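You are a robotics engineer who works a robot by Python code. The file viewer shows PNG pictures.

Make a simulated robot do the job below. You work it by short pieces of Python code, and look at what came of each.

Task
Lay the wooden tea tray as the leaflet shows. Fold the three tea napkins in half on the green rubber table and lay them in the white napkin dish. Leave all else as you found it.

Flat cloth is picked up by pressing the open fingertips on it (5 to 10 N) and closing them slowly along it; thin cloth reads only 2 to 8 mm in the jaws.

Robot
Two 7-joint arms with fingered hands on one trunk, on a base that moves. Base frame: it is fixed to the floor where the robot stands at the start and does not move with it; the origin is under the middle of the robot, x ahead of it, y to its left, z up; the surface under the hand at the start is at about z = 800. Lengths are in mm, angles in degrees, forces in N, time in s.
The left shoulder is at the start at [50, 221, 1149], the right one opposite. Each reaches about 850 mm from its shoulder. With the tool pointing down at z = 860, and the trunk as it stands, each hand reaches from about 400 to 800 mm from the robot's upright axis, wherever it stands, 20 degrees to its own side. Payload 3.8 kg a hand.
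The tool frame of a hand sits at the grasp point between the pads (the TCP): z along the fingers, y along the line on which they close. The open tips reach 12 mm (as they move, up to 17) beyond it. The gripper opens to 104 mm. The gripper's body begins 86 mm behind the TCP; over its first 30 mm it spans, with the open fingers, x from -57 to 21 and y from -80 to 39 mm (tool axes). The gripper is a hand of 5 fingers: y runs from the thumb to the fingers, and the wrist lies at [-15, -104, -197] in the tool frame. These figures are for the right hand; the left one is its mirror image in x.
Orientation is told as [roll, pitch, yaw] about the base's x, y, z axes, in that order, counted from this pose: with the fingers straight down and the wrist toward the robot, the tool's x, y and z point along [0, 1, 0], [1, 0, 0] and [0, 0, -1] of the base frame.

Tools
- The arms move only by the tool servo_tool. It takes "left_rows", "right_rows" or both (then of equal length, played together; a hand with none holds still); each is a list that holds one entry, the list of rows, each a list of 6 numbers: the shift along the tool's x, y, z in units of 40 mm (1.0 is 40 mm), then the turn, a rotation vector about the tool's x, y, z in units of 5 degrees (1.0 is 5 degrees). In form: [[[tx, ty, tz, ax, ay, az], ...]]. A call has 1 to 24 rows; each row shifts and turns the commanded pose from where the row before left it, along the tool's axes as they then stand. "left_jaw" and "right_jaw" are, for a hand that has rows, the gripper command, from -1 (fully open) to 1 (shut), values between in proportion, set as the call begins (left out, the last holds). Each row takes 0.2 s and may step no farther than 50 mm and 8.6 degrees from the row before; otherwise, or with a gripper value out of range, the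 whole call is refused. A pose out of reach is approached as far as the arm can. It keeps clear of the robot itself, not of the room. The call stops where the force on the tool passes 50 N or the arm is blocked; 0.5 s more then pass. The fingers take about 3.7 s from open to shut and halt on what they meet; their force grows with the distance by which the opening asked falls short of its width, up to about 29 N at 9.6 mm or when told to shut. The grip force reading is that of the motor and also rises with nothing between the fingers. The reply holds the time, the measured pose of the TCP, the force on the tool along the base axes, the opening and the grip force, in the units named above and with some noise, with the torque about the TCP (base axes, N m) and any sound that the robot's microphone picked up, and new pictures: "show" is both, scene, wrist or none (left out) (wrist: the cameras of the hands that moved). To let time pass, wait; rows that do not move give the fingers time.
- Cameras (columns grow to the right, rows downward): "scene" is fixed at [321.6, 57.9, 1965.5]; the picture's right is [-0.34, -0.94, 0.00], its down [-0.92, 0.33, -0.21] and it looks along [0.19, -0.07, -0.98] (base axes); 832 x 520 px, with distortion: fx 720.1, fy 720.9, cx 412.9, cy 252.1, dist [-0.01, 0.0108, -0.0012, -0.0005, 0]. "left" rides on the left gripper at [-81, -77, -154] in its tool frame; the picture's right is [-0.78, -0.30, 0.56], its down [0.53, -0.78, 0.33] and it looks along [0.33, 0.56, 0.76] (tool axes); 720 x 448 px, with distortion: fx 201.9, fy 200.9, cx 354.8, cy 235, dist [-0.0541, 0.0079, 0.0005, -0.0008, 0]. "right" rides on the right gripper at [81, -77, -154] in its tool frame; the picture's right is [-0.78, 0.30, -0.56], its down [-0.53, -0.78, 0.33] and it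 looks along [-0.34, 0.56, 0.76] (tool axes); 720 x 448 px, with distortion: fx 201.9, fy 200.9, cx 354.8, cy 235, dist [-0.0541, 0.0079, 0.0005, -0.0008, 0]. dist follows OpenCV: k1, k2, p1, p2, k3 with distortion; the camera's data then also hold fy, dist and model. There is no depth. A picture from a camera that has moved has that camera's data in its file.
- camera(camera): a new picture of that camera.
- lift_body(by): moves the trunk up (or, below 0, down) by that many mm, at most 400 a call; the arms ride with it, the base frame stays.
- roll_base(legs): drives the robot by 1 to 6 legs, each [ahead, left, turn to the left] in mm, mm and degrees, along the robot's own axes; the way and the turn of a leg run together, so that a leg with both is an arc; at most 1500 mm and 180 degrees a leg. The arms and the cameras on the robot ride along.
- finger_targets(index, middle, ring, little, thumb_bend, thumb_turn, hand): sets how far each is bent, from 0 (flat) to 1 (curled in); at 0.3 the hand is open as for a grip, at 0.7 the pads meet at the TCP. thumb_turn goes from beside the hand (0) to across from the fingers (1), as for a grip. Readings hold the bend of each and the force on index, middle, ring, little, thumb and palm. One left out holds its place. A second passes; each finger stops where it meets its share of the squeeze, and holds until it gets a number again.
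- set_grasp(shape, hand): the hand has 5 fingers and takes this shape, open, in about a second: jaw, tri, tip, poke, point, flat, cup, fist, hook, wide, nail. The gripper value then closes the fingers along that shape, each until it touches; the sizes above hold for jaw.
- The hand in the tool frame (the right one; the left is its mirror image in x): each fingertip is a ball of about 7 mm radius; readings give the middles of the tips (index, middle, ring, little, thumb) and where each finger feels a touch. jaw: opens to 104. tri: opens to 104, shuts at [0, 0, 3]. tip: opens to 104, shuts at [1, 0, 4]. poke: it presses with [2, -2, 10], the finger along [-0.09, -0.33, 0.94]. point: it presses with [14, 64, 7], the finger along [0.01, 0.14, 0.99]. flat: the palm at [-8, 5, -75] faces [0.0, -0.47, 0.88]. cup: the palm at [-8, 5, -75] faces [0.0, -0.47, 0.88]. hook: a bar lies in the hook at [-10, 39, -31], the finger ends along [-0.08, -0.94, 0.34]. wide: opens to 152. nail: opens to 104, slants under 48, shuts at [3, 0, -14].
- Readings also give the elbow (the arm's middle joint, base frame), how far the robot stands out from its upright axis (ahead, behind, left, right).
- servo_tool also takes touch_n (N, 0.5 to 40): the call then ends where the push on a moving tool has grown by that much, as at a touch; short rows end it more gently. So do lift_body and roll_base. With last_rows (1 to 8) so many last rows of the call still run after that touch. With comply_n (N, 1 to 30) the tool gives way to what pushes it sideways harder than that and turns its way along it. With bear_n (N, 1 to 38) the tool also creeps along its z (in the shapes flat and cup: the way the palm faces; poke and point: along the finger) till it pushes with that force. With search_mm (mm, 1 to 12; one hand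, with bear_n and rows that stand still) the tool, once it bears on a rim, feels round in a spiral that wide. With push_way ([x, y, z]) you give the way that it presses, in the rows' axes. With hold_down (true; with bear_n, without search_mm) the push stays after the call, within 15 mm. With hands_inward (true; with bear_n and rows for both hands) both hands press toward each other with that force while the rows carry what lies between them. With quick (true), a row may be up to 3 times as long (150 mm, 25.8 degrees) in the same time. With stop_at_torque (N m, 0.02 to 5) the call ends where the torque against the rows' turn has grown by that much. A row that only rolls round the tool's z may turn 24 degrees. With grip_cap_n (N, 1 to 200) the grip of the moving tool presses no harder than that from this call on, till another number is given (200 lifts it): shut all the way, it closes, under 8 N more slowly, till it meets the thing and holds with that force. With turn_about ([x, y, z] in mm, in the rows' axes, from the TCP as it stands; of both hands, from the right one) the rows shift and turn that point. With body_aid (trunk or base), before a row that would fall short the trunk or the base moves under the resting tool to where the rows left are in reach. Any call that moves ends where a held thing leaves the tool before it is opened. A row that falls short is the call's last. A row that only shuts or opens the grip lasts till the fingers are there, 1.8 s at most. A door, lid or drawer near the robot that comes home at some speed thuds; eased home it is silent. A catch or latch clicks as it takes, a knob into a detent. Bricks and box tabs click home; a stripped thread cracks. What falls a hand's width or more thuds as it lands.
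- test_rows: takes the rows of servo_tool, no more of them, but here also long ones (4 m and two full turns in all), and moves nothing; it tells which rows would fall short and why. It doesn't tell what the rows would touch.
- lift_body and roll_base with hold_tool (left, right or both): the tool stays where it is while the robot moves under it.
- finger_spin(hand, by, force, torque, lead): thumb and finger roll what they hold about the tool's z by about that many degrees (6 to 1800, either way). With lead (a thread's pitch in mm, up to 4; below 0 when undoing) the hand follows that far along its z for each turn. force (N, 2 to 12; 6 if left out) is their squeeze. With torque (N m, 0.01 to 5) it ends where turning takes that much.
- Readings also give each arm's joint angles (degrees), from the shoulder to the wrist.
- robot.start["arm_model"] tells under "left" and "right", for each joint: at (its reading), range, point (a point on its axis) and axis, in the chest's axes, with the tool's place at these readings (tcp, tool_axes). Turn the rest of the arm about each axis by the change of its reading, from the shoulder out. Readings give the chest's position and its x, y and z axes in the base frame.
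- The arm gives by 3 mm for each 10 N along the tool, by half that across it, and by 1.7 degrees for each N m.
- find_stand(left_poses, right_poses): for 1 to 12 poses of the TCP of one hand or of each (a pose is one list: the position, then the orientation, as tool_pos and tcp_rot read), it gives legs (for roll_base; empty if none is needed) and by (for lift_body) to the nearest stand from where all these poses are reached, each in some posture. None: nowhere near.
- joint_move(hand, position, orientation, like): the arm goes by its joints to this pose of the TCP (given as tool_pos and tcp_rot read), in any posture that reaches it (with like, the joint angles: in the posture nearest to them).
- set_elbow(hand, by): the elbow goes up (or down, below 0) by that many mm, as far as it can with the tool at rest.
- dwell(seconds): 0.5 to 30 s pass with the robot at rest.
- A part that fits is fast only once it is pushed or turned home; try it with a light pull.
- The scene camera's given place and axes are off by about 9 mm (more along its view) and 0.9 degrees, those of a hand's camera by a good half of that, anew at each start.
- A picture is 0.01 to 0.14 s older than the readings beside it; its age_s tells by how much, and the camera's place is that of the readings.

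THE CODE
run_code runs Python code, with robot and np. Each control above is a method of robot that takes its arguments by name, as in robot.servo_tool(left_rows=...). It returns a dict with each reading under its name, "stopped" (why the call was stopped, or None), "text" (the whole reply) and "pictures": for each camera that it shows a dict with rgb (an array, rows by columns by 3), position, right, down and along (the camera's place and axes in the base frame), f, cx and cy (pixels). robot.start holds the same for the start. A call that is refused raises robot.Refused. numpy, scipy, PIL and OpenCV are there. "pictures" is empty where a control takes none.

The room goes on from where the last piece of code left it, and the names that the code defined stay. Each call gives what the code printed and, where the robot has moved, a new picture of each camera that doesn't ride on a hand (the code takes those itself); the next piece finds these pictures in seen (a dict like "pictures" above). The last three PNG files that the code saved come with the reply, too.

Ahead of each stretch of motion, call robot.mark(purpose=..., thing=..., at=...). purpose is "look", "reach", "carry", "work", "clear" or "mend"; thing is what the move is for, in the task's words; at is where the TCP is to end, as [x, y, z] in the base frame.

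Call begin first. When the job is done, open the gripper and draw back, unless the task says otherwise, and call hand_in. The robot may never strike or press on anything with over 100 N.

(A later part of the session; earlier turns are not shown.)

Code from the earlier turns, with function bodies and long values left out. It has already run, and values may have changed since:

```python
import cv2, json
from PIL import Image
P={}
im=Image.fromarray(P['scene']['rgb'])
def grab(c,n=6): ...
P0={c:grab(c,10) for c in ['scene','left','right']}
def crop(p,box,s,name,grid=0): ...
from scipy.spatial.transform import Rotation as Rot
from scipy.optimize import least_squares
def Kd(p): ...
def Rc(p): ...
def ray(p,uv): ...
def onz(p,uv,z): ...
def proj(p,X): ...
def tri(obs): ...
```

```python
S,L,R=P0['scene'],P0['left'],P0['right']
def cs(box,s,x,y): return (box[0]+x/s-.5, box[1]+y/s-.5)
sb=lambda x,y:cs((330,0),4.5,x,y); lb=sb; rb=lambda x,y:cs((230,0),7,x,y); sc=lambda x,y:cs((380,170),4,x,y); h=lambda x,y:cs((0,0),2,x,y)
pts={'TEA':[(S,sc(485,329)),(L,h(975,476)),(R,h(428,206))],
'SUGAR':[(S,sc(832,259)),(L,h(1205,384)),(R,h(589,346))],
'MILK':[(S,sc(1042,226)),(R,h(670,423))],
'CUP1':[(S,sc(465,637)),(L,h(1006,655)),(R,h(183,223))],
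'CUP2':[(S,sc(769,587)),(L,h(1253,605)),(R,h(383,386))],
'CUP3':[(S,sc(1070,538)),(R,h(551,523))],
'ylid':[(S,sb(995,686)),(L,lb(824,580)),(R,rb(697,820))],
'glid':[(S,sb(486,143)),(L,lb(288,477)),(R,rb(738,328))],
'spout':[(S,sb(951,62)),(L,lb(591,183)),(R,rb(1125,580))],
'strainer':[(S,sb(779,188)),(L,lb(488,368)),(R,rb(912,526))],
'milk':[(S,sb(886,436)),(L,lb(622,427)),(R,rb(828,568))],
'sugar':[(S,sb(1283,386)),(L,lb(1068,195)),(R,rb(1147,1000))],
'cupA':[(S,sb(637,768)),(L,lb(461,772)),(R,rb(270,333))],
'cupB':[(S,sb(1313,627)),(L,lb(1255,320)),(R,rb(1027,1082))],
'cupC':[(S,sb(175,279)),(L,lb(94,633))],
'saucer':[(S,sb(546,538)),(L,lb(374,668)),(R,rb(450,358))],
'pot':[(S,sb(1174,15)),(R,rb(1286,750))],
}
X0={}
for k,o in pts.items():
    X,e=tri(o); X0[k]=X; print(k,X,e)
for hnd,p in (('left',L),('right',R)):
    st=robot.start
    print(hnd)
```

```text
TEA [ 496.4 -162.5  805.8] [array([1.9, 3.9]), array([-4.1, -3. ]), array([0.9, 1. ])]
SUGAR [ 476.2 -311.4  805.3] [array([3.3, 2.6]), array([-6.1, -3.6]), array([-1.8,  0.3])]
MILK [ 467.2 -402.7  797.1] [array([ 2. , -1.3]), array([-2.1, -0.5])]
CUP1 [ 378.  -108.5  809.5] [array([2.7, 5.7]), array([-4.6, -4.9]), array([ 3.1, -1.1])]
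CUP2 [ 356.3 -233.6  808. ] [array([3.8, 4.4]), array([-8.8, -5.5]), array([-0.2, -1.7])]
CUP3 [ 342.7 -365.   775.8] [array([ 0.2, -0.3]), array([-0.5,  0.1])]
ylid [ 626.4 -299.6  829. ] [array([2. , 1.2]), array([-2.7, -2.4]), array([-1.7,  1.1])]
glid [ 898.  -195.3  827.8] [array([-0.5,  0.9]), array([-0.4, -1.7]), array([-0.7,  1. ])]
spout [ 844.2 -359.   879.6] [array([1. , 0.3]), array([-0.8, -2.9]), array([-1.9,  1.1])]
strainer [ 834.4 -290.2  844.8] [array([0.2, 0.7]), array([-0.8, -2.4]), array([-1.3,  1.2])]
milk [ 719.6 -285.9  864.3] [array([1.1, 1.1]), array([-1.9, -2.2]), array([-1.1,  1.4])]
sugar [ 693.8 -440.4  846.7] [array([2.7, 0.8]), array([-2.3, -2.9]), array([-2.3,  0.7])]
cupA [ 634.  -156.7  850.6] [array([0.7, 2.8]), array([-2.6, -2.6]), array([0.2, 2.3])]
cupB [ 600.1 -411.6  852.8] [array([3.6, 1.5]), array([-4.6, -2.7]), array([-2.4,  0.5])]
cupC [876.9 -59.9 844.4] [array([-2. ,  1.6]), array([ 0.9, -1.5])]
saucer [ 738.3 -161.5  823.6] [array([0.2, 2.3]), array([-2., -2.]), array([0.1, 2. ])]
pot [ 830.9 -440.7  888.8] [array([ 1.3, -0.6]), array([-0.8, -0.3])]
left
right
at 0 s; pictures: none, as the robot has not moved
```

```python
from scipy.ndimage import map_coordinates, gaussian_filter
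def circ(c,r,n=72,a=None):
    a=np.linspace(0,2*np.pi,n,endpoint=False) if a is None else a
    return np.c_[c[0]+r*np.cos(a),c[1]+r*np.sin(a),np.full(len(a),c[2])]
def trace(p,c,r,mode='dark',w=6,n=72,ch=None,iters=3):
    # per-image circle refine at height c[2]; returns pixel pts, centre, radius
    g=p['rgb'].astype(float); g=g.mean(2) if ch is None else g@np.array(ch,float)
    g=gaussian_filter(g,0.5); c=np.array(c,float)
    for it in range(iters):
        a=np.linspace(0,2*np.pi,n,endpoint=False); rs=np.arange(-w,w+.01,.2); out=[];sc_=[]
        for t in a:
            X=np.c_[c[0]+(r+rs)*np.cos(t),c[1]+(r+rs)*np.sin(t),np.full(len(rs),c[2])]; uv=proj(p,X)
            if uv[:,0].min()<1 or uv[:,1].min()<1 or uv[:,0].max()>g.shape[1]-2 or uv[:,1].max()>g.shape[0]-2: continue
            v=map_coordinates(g,[uv[:,1],uv[:,0]],order=3,mode='nearest',prefilter=False)
            if mode in('dark','bright'):
                v=-v if mode=='dark' else v
                i=np.argmax(v); base=max(v[:i+1].min(),v[i:].min()); 
                if v[i]-base<3: continue
                th=(v[i]+base)/2; j=i;k=i
                while j>0 and v[j]>th:j-=1
                while k<len(v)-1 and v[k]>th:k+=1
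                out.append((uv[j]+uv[k])/2)
            else:
                d=np.gradient(v); d={'fall':-d,'rise':d,'abs':abs(d)}[mode]; i=np.argmax(d)
                if 0<i<len(v)-1: out.append(uv[i])
        out=np.array(out); W=onz(p,out,c[2])
        f=lambda q:np.hypot(W[:,0]-q[0],W[:,1]-q[1])-q[2]
        s=least_squares(f,[c[0],c[1],r],loss='cauchy',f_scale=.7); c[:2]=s.x[:2]; r=s.x[2]; w=max(w*.75,3.5)
    good=abs(f(s.x))<1.5
    return out[good],c,r
def overlay(p,curves,box,s,name,dots=[]):
    im=np.array(Image.fromarray(p['rgb']).crop(box).resize((int((box[2]-box[0])*s),int((box[3]-box[1])*s)),Image.BICUBIC))
    for C in curves:
        uv=proj(p,C).reshape(-1,2)
        for u in uv: 
            if np.all(abs(u)<5000): cv2.circle(im,(int((u[0]+.5-box[0])*s),int((u[1]+.5-box[1])*s)),1,(255,0,0),-1)
    for D in dots:
        for u in D: cv2.circle(im,(int((u[0]+.5-box[0])*s),int((u[1]+.5-box[1])*s)),1,(0,0,255),-1)
    Image.fromarray(im).save(name)
cfg={'TEA':(42,'dark',805,None),'SUGAR':(29,'dark',805,None),'MILK':(25,'dark',805,None),'CUP1':(30,'dark',805,None),'CUP2':(30,'dark',805,None),'CUP3':(30,'dark',805,None),
'cupA':(34,'bright',851,None),'cupB':(34,'bright',851,None),'cupC':(34,'bright',851,None),'sugar':(32,'bright',847,None),'milk':(26,'bright',864,None),'strainer':(37,'fall',845,None),'saucer':(55,'fall',823,None)}
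pts['MILK'].append((L,h(1420,310)))
OBS=[];D={'S':[],'L':[],'R':[]}
for k,(r0,mode,z,ch) in cfg.items():
    for p,uv in pts[k]:
        nm='S' if p is S else 'L' if p is L else 'R'
        try:
            o,c,r=trace(p,onz(p,uv,z),r0,mode,w=8,ch=ch)
        except Exception as e: print(k,nm,e); continue
        print(k,nm,len(o),c,round(r,1)); OBS.append((nm,k,o)); D[nm].append(o)
overlay(S,[],(330,0,720,370),3,'a.png',D['S']);overlay(L,[],(330,30,720,380),3,'b.png',D['L']);overlay(R,[],(20,10,440,310),3,'c.png',D['R'])
```

```text
TEA S 72 [ 504.1 -161.7  805. ] 43.3
TEA L 72 [ 490.6 -162.3  805. ] 44.1
TEA R 72 [ 499.8 -162.9  805. ] 44.6
SUGAR S 72 [ 481.9 -308.   805. ] 29.4
SUGAR L 72 [ 469.5 -310.9  805. ] 29.8
SUGAR R 72 [ 479.2 -314.7  805. ] 30.7
MILK S 72 [ 465.2 -395.2  805. ] 25.5
MILK R 72 [ 463.3 -405.9  805. ] 26.8
MILK L 43 [ 453.7 -398.8  805. ] 25.9
CUP1 S 32 [ 388.5 -107.   805. ] 31.5
CUP1 L 72 [ 370.8 -109.   805. ] 31.1
CUP1 R 72 [ 379.  -107.2  805. ] 31.6
CUP2 S 72 [ 364.4 -230.7  805. ] 30.4
CUP2 L 71 [ 349.2 -235.   805. ] 31.0
CUP2 R 72 [ 356.3 -235.1  805. ] 31.7
CUP3 S 72 [ 341.4 -353.9  805. ] 30.4
CUP3 R 72 [ 333.8 -364.2  805. ] 31.8
cupA S 71 [ 638.7 -157.5  851. ] 33.4
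cupA L 56 [ 628.4 -156.2  851. ] 34.0
cupA R 49 [ 642.6 -155.1  851. ] 34.7
cupB S 71 [ 604.5 -408.1  851. ] 33.4
cupB L 72 [ 595.3 -410.2  851. ] 33.7
cupB R 72 [ 612.3 -417.3  851. ] 34.7
cupC S 71 [875. -63. 851.] 33.6
cupC L 55 [865.8 -56.  851. ] 33.3
sugar S 72 [ 696.6 -436.8  847. ] 32.3
sugar L 72 [ 686.8 -435.9  847. ] 32.2
sugar R 69 [ 706.2 -446.4  847. ] 33.0
milk S 70 [ 722.1 -285.   864. ] 26.6
milk L 72 [ 712.6 -283.8  864. ] 26.1
milk R 45 [ 730.8 -286.5  864. ] 26.3
strainer S 72 [ 835.9 -290.1  845. ] 38.2
strainer L 72 [ 827.  -286.4  845. ] 38.5
strainer R 45 [ 842.1 -290.   845. ] 37.9
saucer S 72 [ 742.8 -162.9  823. ] 57.3
saucer L 65 [ 735.3 -159.3  823. ] 58.5
saucer R 56 [ 750.3 -158.7  823. ] 59.2
at 0 s; pictures: a.png, b.png, c.png
```

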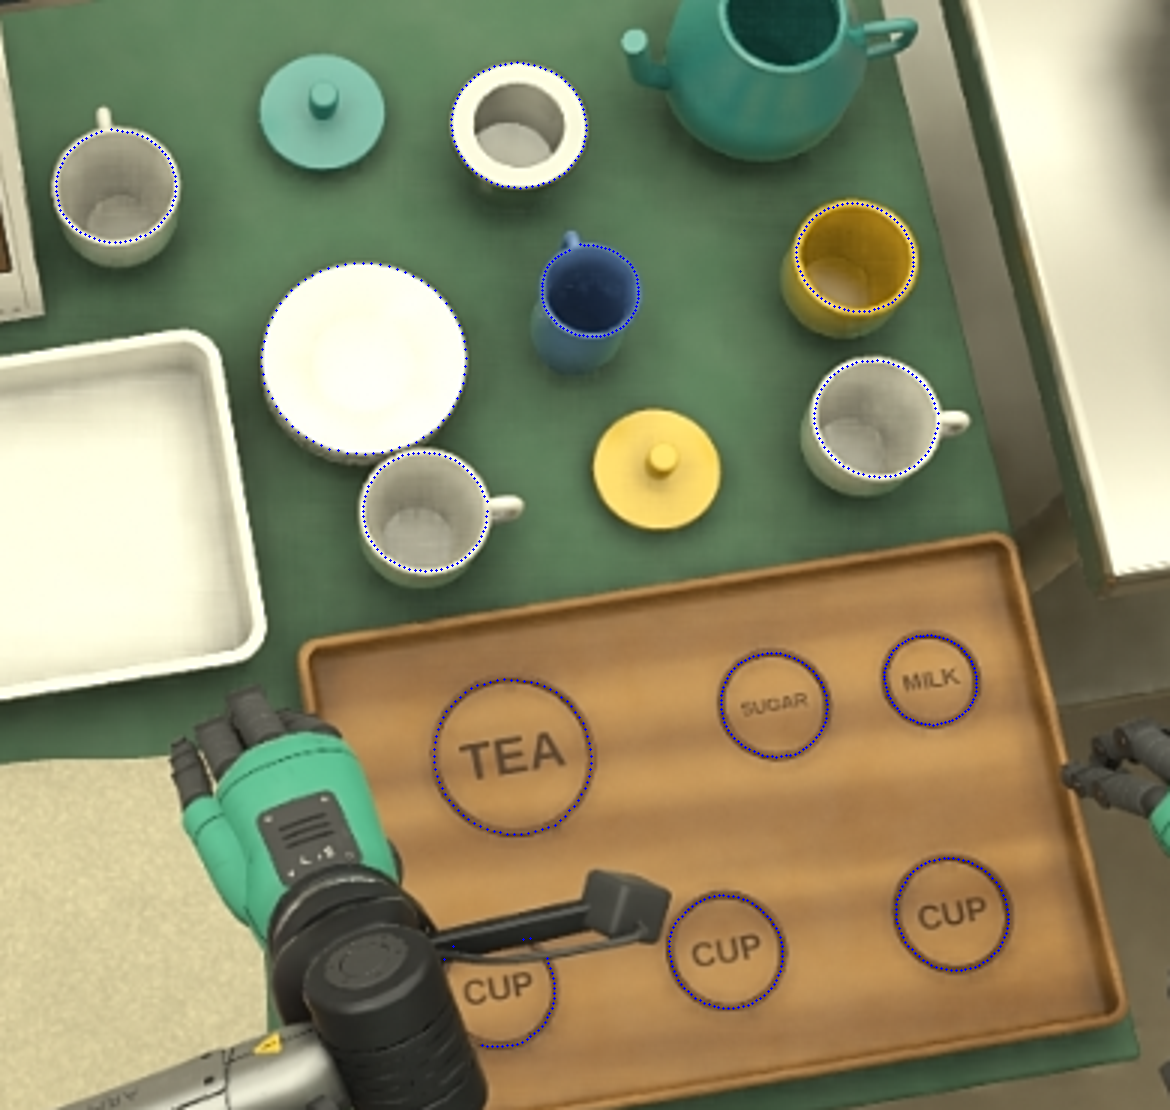

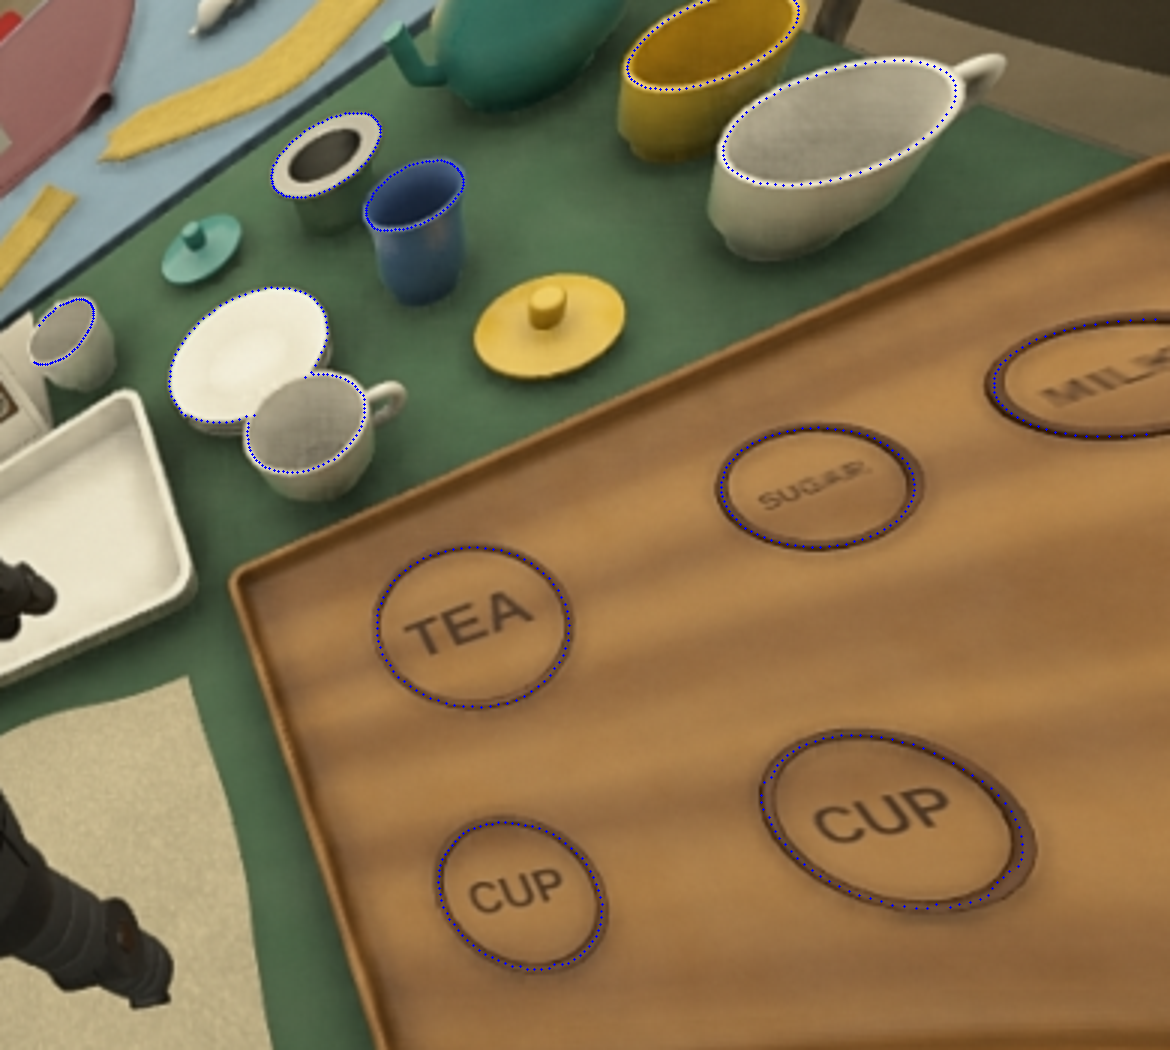

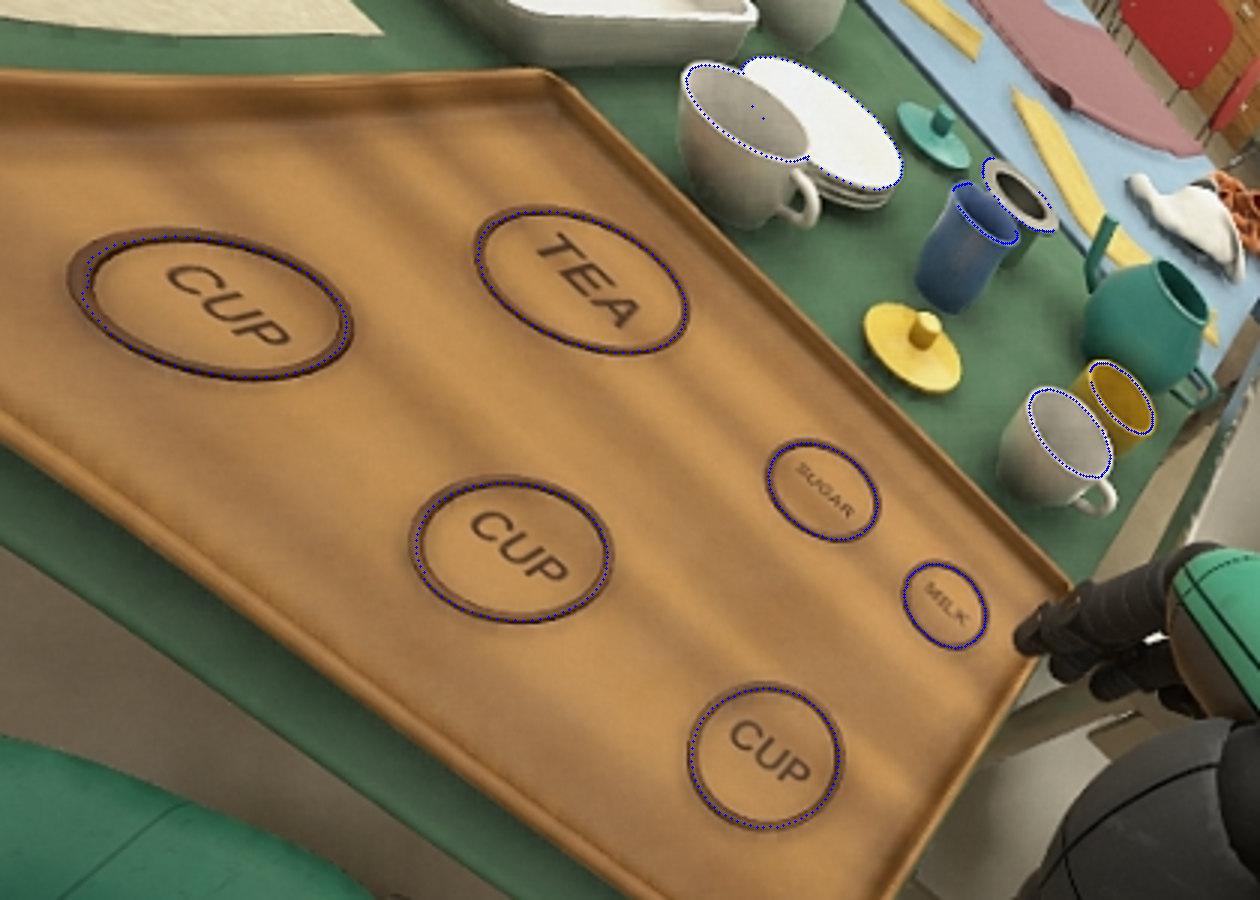

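```python
R0=np.array([[0,1,0],[1,0,0],[0,0,-1.]]).T
def RM(rpy): return Rot.from_euler('xyz',rpy,degrees=True).as_matrix()@R0
def RPY(M): return Rot.from_matrix(M@R0.T).as_euler('xyz',degrees=True)
st=robot.start
def tipsW(st,hd): return np.array(st[hd+'_tool_pos'])+np.array(st[hd+'_fingertips'])@RM(st[hd+'_tcp_rot']).T
def ball(p,X,r,n=24):
    v=np.array(X)-p['position']; v/=np.linalg.norm(v); a=np.cross(v,[0.3,0.5,1]);a/=np.linalg.norm(a); b=np.cross(v,a); t=np.linspace(0,2*np.pi,n,endpoint=False)
    return X+r*(np.outer(np.cos(t),a)+np.outer(np.sin(t),b))
overlay(S,[ball(S,t,7) for t in tipsW(st,'right')]+[ball(S,R['position'],3)],(660,220,800,390),7,'a.png')
overlay(L,[ball(L,t,7) for t in tipsW(st,'left')],(280,190,420,380),6,'b.png')
overlay(R,[ball(R,t,7) for t in tipsW(st,'right')],(300,180,440,380),6,'c.png')
print(np.array(R['position']), np.array(st['right_tool_pos'])+RM(st['right_tcp_rot'])@[81,-77,-154])
```

```text
[ 242.5 -336.1 1079.2] [ 242.8 -336.4 1079. ]
at 0 s; pictures: a.png, b.png, c.png
```

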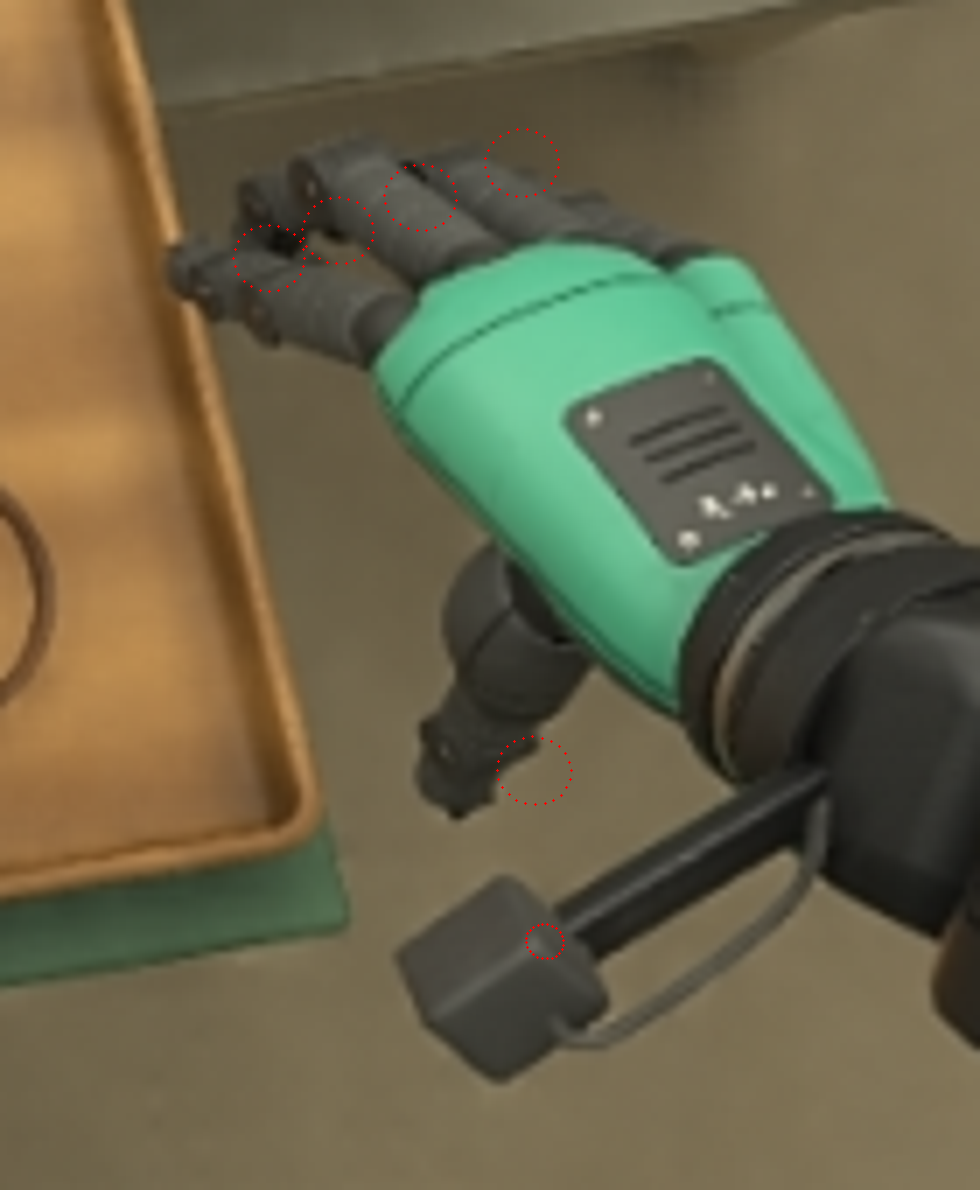

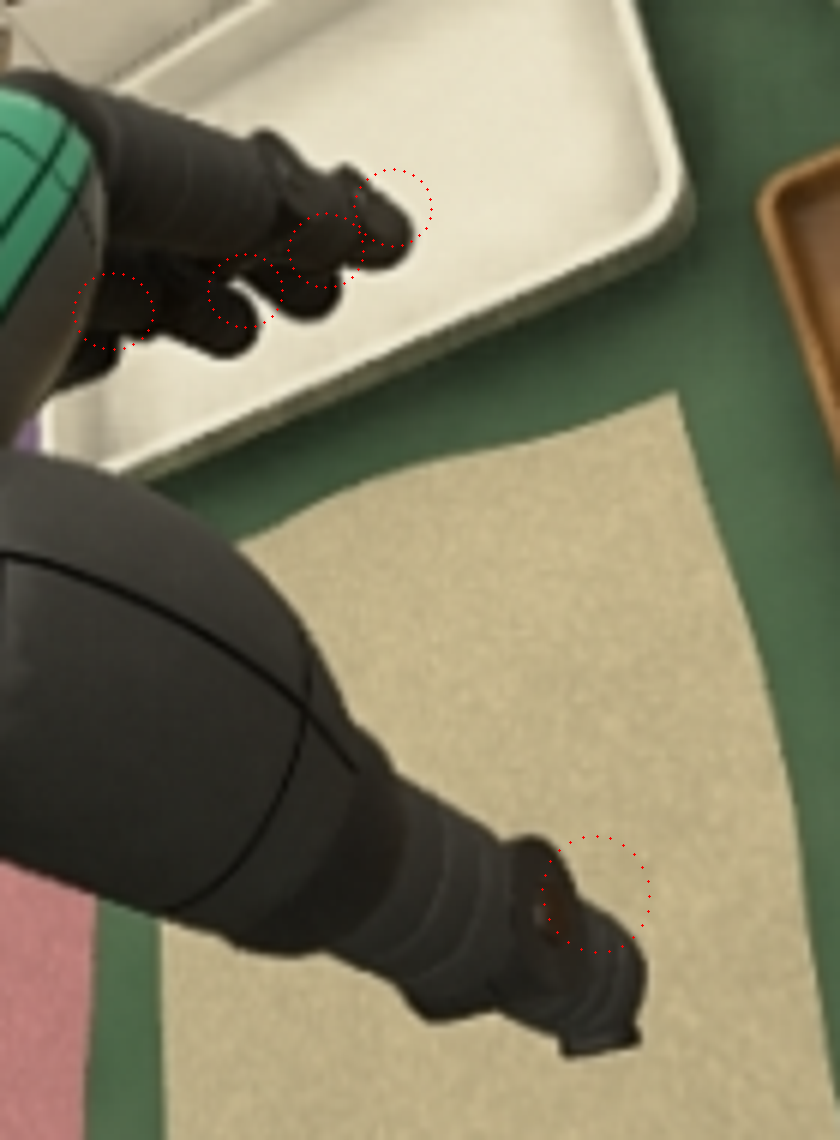

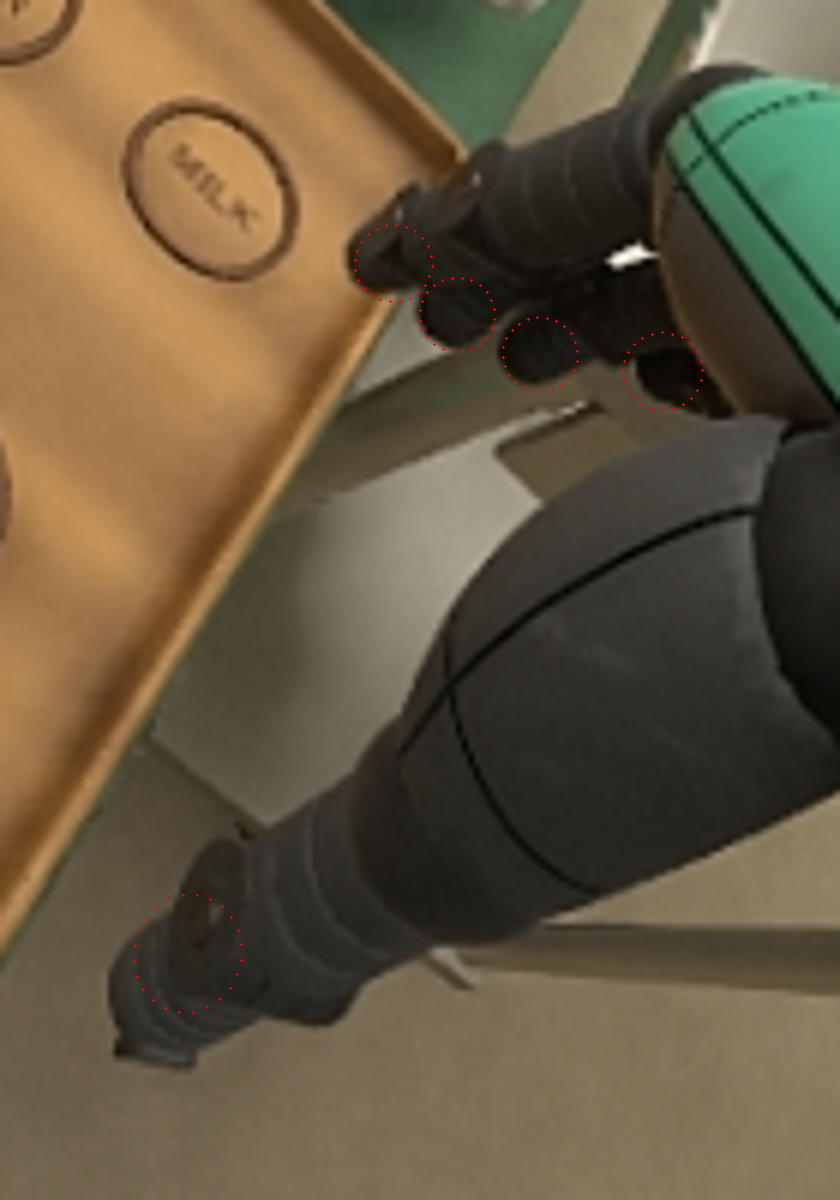

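```python
def corr(p,d):   # d: 3 shift (camera axes), 3 rot (deg, camera axes)
    q=dict(p); M=Rc(p); q['position']=np.array(p['position'])+np.array(d[:3])@M
    M2=Rot.from_rotvec(np.radians(d[3:6])).as_matrix().T@M; q['right'],q['down'],q['along']=M2; return q
def shiftW(p,d):
    q=dict(p); q['position']=np.array(p['position'])+d[:3]; return q
TN={'right':np.array([[6,58.6,3],[-11,58.8,4],[-28,59.6,0],[-43,57,-19],[0,-59.6,2]])}; TN['left']=TN['right']*[-1,1,1]
tw=lambda hd:np.array(st[hd+'_tool_pos'])+TN[hd]@RM(st[hd+'_tcp_rot']).T
TIP=[('L','left',0,cs((280,190),6,378,235),.7),('L','left',1,cs((280,190),6,305,287),.7),('L','left',2,cs((280,190),6,223,323),.7),('L','left',4,cs((280,190),6,590,960),2),
('R','right',0,cs((300,180),6,382,260),.7),('R','right',1,cs((300,180),6,455,312),.7),('R','right',2,cs((300,180),6,533,350),.7),('R','right',4,cs((300,180),6,165,990),2),
('S','right',0,cs((660,220),7,198,272),1.),('S','right',4,cs((660,220),7,455,775),1.5)]
keys=list(cfg); PT=['ylid','glid','spout']
def circres(p,o,c,r):
    W=onz(p,o,c[2]); d=W[:,:2]-c[:2]; n=np.linalg.norm(d,axis=1); u=d/n[:,None]
    Q=np.c_[c[:2]+u*r,np.full(len(u),c[2])]; a=proj(p,Q); t=proj(p,Q+np.c_[-u[:,1],u[:,0],0*n]*.1)-a; t/=np.linalg.norm(t,axis=1)[:,None]
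    e=o-a; return e[:,0]*t[:,1]-e[:,1]*t[:,0]
def unpack(x):
    cams={'S':corr(S,x[0:6]),'L':shiftW(corr(L,x[6:12]),x[18:21]),'R':shiftW(corr(R,x[12:18]),x[21:24])}
    C={k:x[24+4*i:28+4*i] for i,k in enumerate(keys)}; n=24+4*len(keys); Q={k:x[n+3*i:n+3*i+3] for i,k in enumerate(PT)}
    return cams,C,Q
def F(x):
    cams,C,Q=unpack(x); r=[x[0:3]/[5,5,8],x[3:6]/.6,x[6:9]/3,x[9:12]/.35,x[12:15]/3,x[15:18]/.35,x[18:24]/2.2]
    for nm,k,o in OBS: r.append(circres(cams[nm],o[::2],C[k][:3],C[k][3])/1.2)
    for k in PT:
        for p,uv in pts[k]: r.append((proj(cams['S' if p is S else 'L' if p is L else 'R'],Q[k])-uv)/.6)
    for nm,hd,i,uv,s in TIP: r.append((proj(cams[nm],tw(hd)[i]+(x[18:21] if hd=='left' else x[21:24]))-uv)/s)
    z=np.array([C[k][2] for k in keys[:6]]); r.append((z-z.mean())/.2); z=np.array([C[k][2] for k in keys[6:9]]); r.append((z-z.mean())/.2)
    return np.concatenate(r)
x=np.r_[np.zeros(24),np.concatenate([np.r_[X0[k][:2],cfg[k][2],cfg[k][0]] for k in keys]),np.concatenate([X0[k] for k in PT])]
s=least_squares(F,x,loss='soft_l1'); x=s.x; cams,C,Q=unpack(x)
print(s.cost,np.round(x[:24],2).tolist())
for k in keys: print(k,C[k],[round(float(np.std(circres(cams[nm],o,C[k][:3],C[k][3]))),2) for nm,kk,o in OBS if kk==k])
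print(Q)
for nm,hd,i,uv,s_ in TIP: print(nm,i,proj(cams[nm],tw(hd)[i]+(x[18:21] if hd=='left' else x[21:24]))-uv)
CAL={'scene':x[0:6].copy(),'left':x[6:12].copy(),'right':x[12:18].copy()}
```

```text
34.32576424705519 [1.08, -1.31, -7.97, -0.32, 0.42, -0.59, 1.05, -3.88, 3.49, 0.6, 0.5, -0.24, 2.56, 1.53, 7.31, 0.46, -0.08, 0.33, 1.19, -1.38, 0.87, -1.3, 1.84, -1.56]
TEA [ 496.1 -169.6  810.2   43.5] [0.16, 0.24, 0.17]
SUGAR [ 475.2 -316.8  810.2   29.6] [0.09, 0.1, 0.13]
MILK [ 459.3 -404.6  810.2   25.8] [0.1, 0.14, 0.13]
CUP1 [ 378.7 -116.3  810.2   30.6] [0.41, 0.21, 0.49]
CUP2 [ 356.6 -240.4  810.2   30.6] [0.14, 0.61, 0.28]
CUP3 [ 334.5 -364.6  810.2   30.6] [0.08, 0.16]
cupA [ 630.8 -163.5  857.5   33.4] [0.14, 0.14, 0.2]
cupB [ 599.  -415.3  857.6   33.6] [0.14, 0.25, 0.12]
cupC [864.8 -66.5 857.5  33.4] [0.15, 0.18]
sugar [ 691.7 -443.3  852.4   32.4] [0.15, 0.19, 0.14]
milk [ 715.4 -290.3  869.9   26.2] [0.18, 0.19, 0.22]
strainer [ 828.8 -294.2  851.2   38.2] [0.1, 0.19, 0.4]
saucer [ 733.3 -167.4  832.4   57.1] [0.18, 0.22, 0.19]
{'ylid': array([ 622.2, -304. ,  836. ]), 'glid': array([ 889.9, -200.3,  835.3]), 'spout': array([ 839.5, -362.2,  884.8])}
L 0 [-0.6  0.1]
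L 1 [ 0.4 -0.1]
L 2 [0.4 0.2]
L 4 [-2.1 -0.9]
R 0 [ 0.2 -0. ]
R 1 [-0.5  0.1]
R 2 [0.4 0.2]
R 4 [ 0.4 -0.8]
S 0 [-0.  -1.1]
S 4 [-0.1  0. ]
at 0 s; pictures: none, as the robot has not moved
```

```python
S1,L1,R1=cams['S'],cams['L'],cams['R']
crop(S,(60,90,450,460),3.6,'a.png',20)
crop(L,(220,150,480,430),4.5,'b.png',20)
print('napkin corner TR',tri([(L1,h(786,511)),(R1,h(297,43))]))
print('napkin corner BR',tri([(L1,h(854,812)),(S1,sc(177,898))]))
print('table corner',tri([(R1,h(566,735)),(S1,sc(1318,727))]))
def ortho(p,z,x0,x1,y0,y1,s):
    xs=np.arange(x1,x0,-1/s); ys=np.arange(y1,y0,-1/s); X,Y=np.meshgrid(xs,ys,indexing='ij')
    W=np.c_[X.ravel(),Y.ravel(),np.full(X.size,z)]; uv=proj(p,W); bad=((W-p['position'])@np.array(p['along']))<=0; uv[bad]=-10
    uv=uv.reshape(*X.shape,2).astype(np.float32)
    im=cv2.remap(p['rgb'],uv[...,0],uv[...,1],cv2.INTER_CUBIC)
    st_=50 if s<3 else 20
    for xx in range(int(np.ceil(x0/st_))*st_,int(x1),st_):
        r=int((x1-xx)*s); im[max(r-0,0):r+1,::4]=(255,255,255); cv2.putText(im,str(xx),(2,r-2),0,.45,(255,0,0),1)
    for yy in range(int(np.ceil(y0/st_))*st_,int(y1),st_):
        c=int((y1-yy)*s); im[::4,c:c+1]=(255,255,255); cv2.putText(im,str(yy),(c+2,12),0,.45,(255,0,0),1)
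    return im
Image.fromarray(ortho(S1,802,200,1050,-600,600,1.4)).save('c.png')
```

```text
napkin corner TR (array([554.1, -21.7, 804.8]), [array([-0. ,  0.1]), array([0.1, 0. ])])
napkin corner BR (array([321. ,  27.4, 806. ]), [array([0.1, 0.2]), array([-0.1, -0.1])])
table corner (array([ 230.4, -432.2,  803.6]), [array([-0.1,  0.1]), array([-0. , -0.1])])
at 0 s; pictures: a.png, b.png, c.png
```

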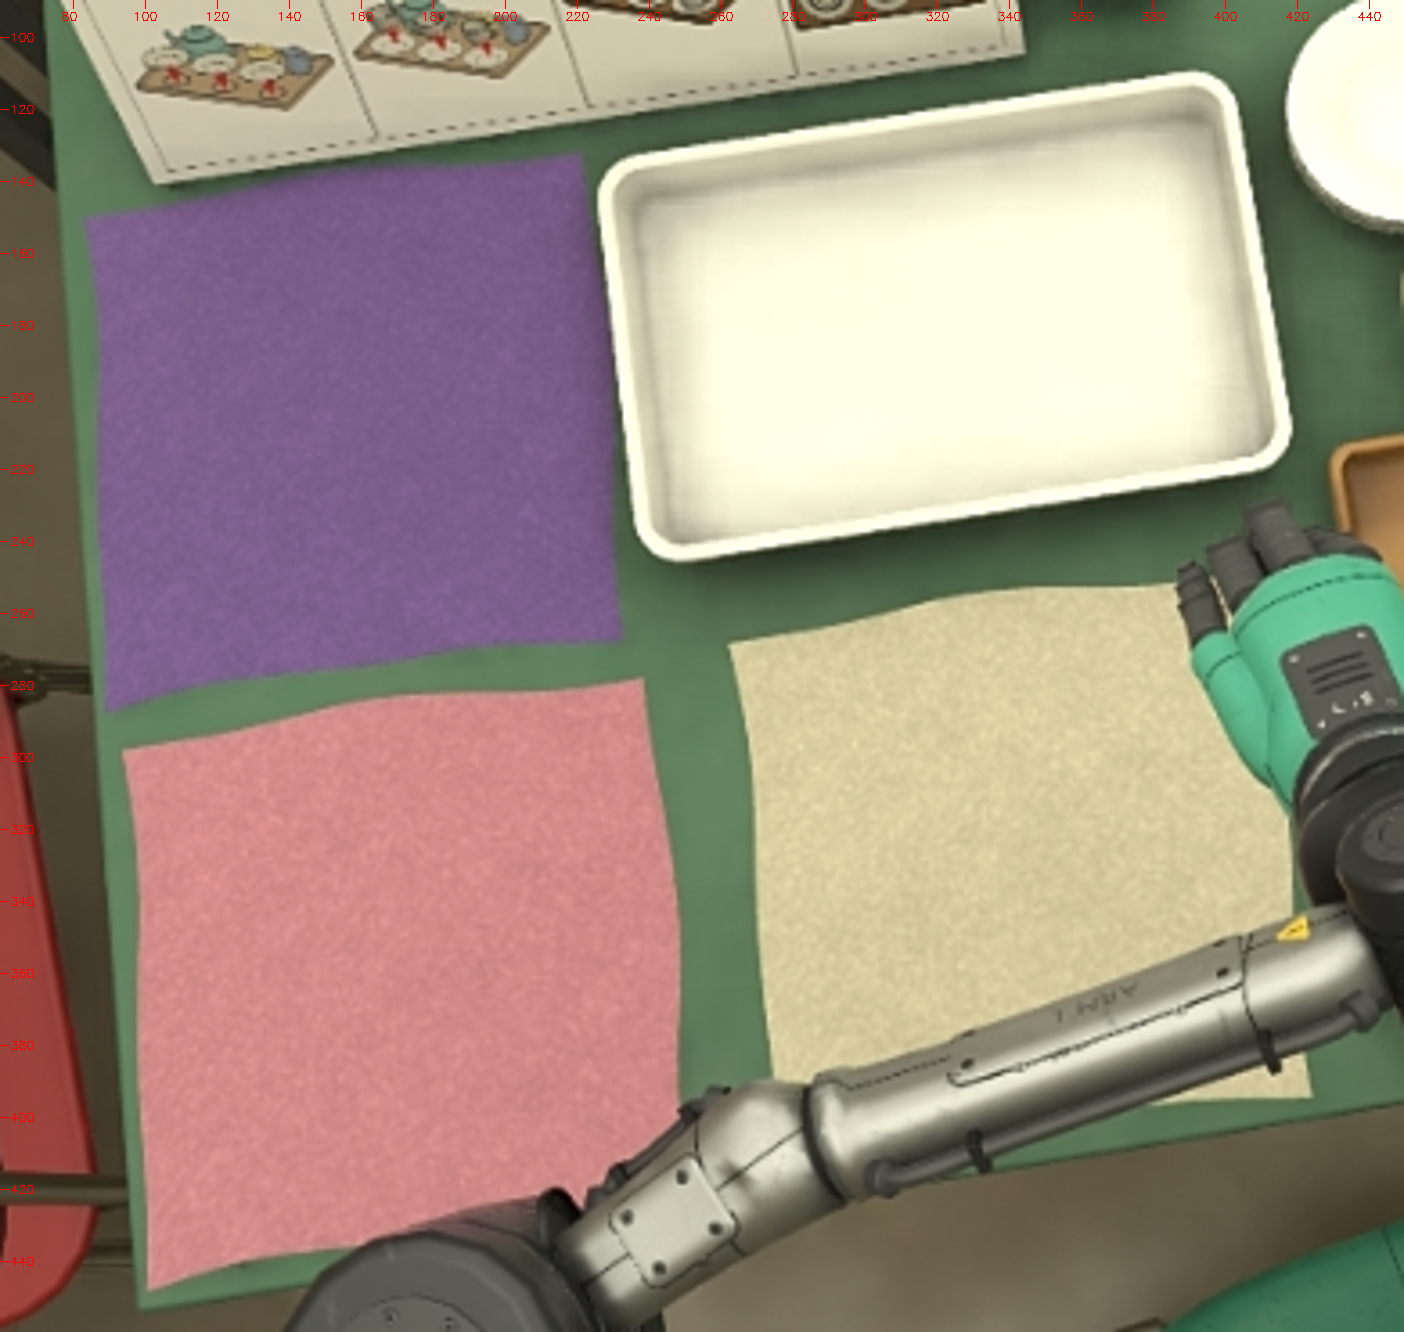

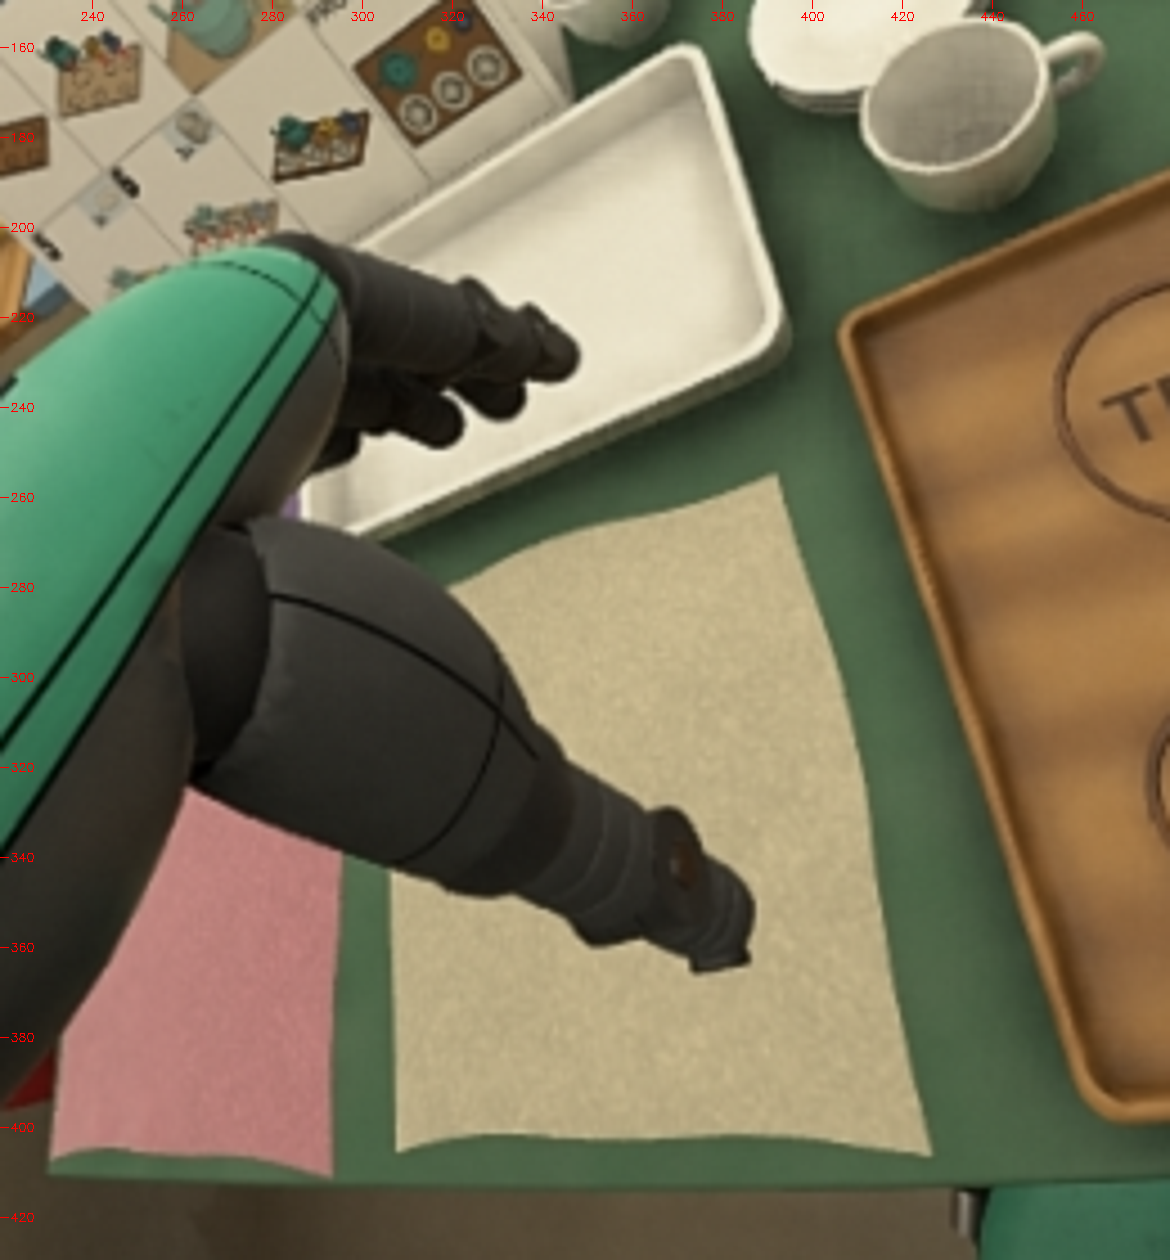

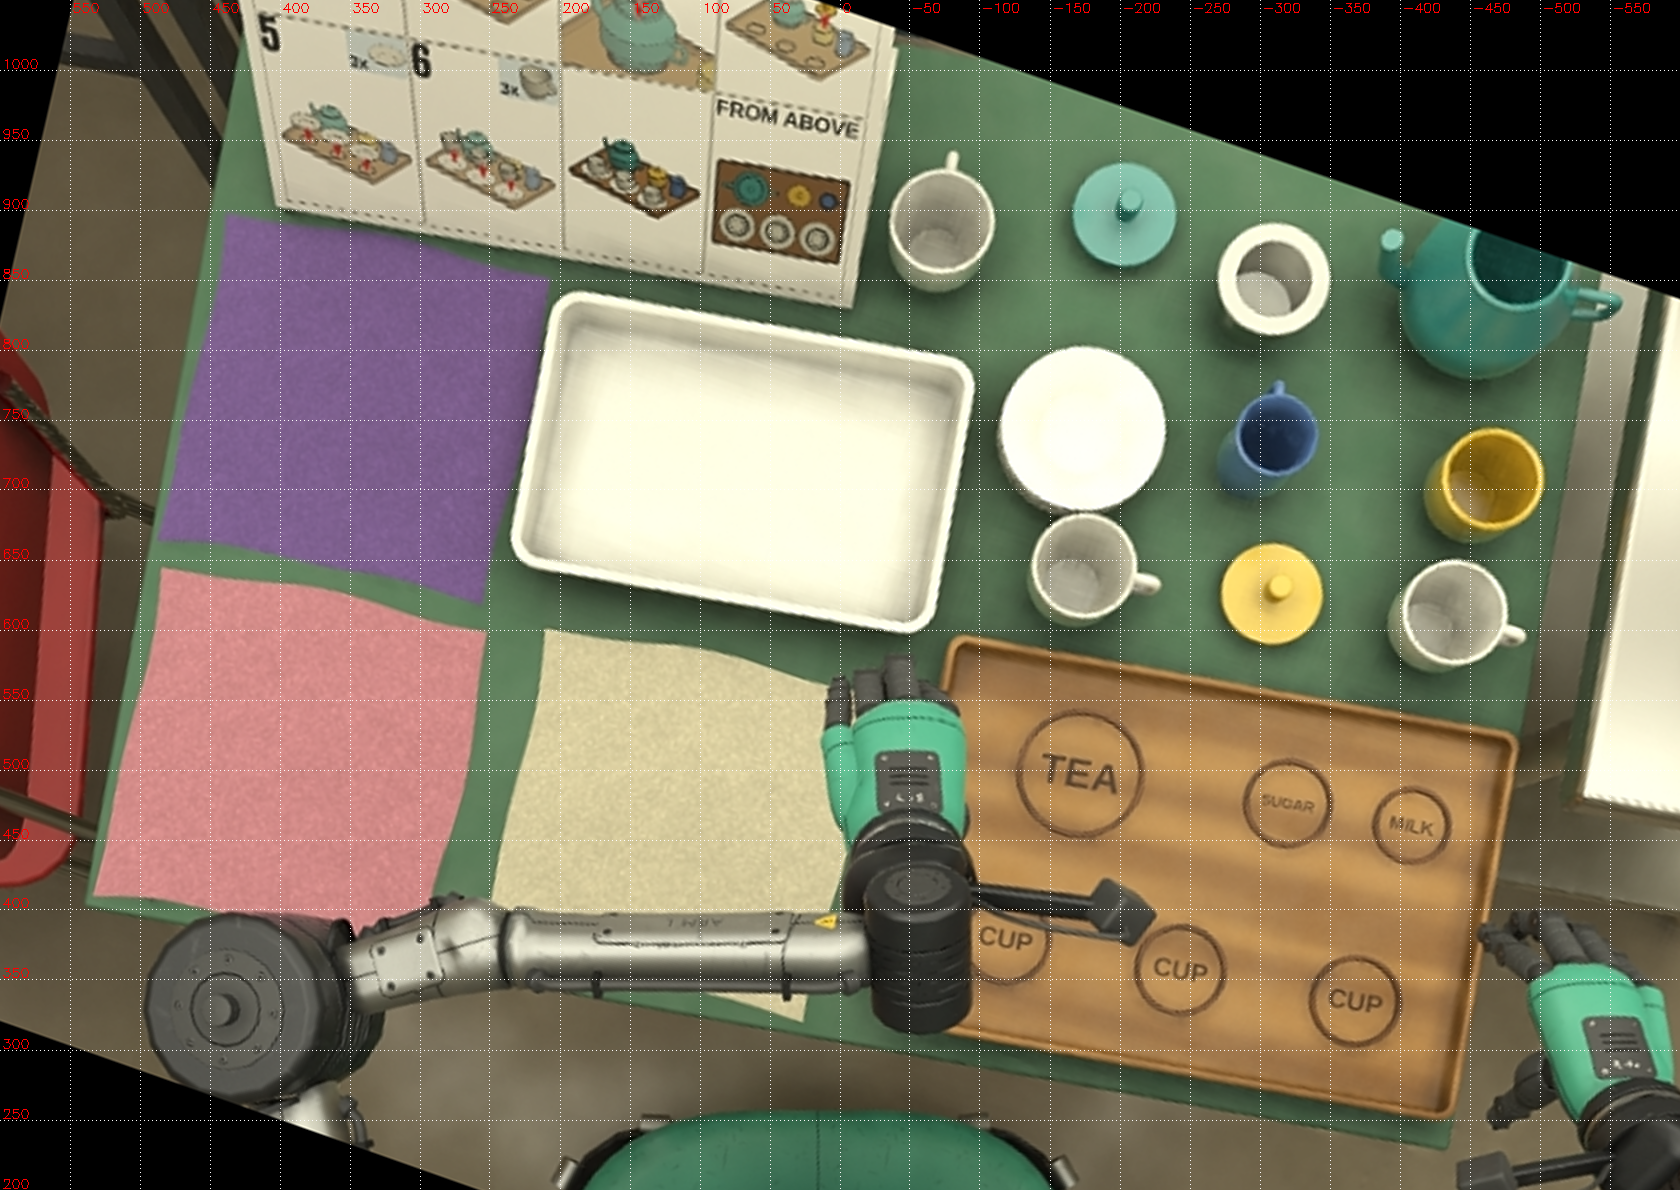

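```python
def fitc(obs,c,r,fixz=None):
    f=lambda q:np.concatenate([circres(p,o,np.r_[q[:2],q[2] if fixz is None else fixz],q[3]) for p,o in obs]+[[1e-3*(q[2]-c[2])]])
    s=least_squares(f,np.r_[c,r],loss='soft_l1',f_scale=.4); return s.x,np.std(s.fun)
def multi(ps,c,r,mode,ch=None,w=6,fixz=None):
    obs=[]
    for p in ps:
        o,c1,r1=trace(p,c,r,mode,w=w,ch=ch); obs.append((p,o))
    q,e=fitc(obs,np.array(c,float),r,fixz); return q,round(e,2),[len(o) for p,o in obs]
print('pot',tri([(S1,sb(1174,15)),(R1,rb(1286,750))]))
print('potrim',multi([S1,L1,R1],[826,-444,895],33,'bright'))
print('ylid',multi([S1,L1,R1],[622,-304,814],35,'fall',ch=[1,0,0]))
print('glid',multi([S1,L1,R1],[890,-200,814],35,'fall',ch=[0,1,1]))
print('str in',multi([S1,L1,R1],[828.8,-294.2,851.2],26,'rise'))
def side(p,c,zr=(795,925),w=110,s=5):
    v=np.array(c[:2])-p['position'][:2]; v/=np.linalg.norm(v); u=np.array([v[1],-v[0]])
    A,Z=np.meshgrid(np.arange(-w,w,1/s),np.arange(zr[1],zr[0],-1/s))
    W=np.c_[c[0]+A.ravel()*u[0],c[1]+A.ravel()*u[1],Z.ravel()]; uv=proj(p,W).reshape(*A.shape,2).astype(np.float32)
    im=cv2.remap(p['rgb'],uv[...,0],uv[...,1],cv2.INTER_CUBIC)
    for z in range(int(np.ceil(zr[0]/10))*10,zr[1],10):
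        r=int((zr[1]-z)*s); im[r:r+1,::5]=(255,255,255); cv2.putText(im,str(z),(0,r),0,.35,(255,0,0),1)
    for a in range(-(w//10)*10,w,10):
        c_=int((a+w)*s); im[::5,c_:c_+1]=(255,255,255); cv2.putText(im,str(a),(c_,10),0,.35,(255,0,0),1)
    return im
Image.fromarray(np.vstack([side(R1,[826,-444],w=110,s=6,zr=(780,925)),side(L1,[826,-444],w=110,s=6,zr=(770,925))])).save('a.png')
Image.fromarray(np.vstack([np.hstack([side(p,c,w=45,s=5,zr=(780,895)) for c in [C['milk'],C['sugar'],C['cupB'],C['strainer']]]) for p in (R1,L1)])).save('b.png')
Image.fromarray(np.vstack([np.hstack([side(p,c,w=w,s=6,zr=(770,870)) for c,w in [(Q['ylid'],42),(Q['glid'],42),(C['saucer'],65)]]) for p in (R1,L1)])).save('c.png')
```

```text
pot (array([ 828. , -444.1,  889.6]), [array([-0.5,  0.2]), array([0.3, 0.1])])
potrim (array([ 825.2, -442.9,  893.3,   34.6]), np.float64(0.4), [39, 14, 3])
ylid (array([ 623.1, -304.4,  813.9,   35.6]), np.float64(0.13), [72, 72, 67])
glid (array([ 891.9, -200.4,  812.9,   36.3]), np.float64(0.15), [72, 66, 57])
str in (array([ 828.8, -294.1,  851.2,   25.5]), np.float64(0.3), [72, 72, 55])
at 0 s; pictures: a.png, b.png, c.png
```

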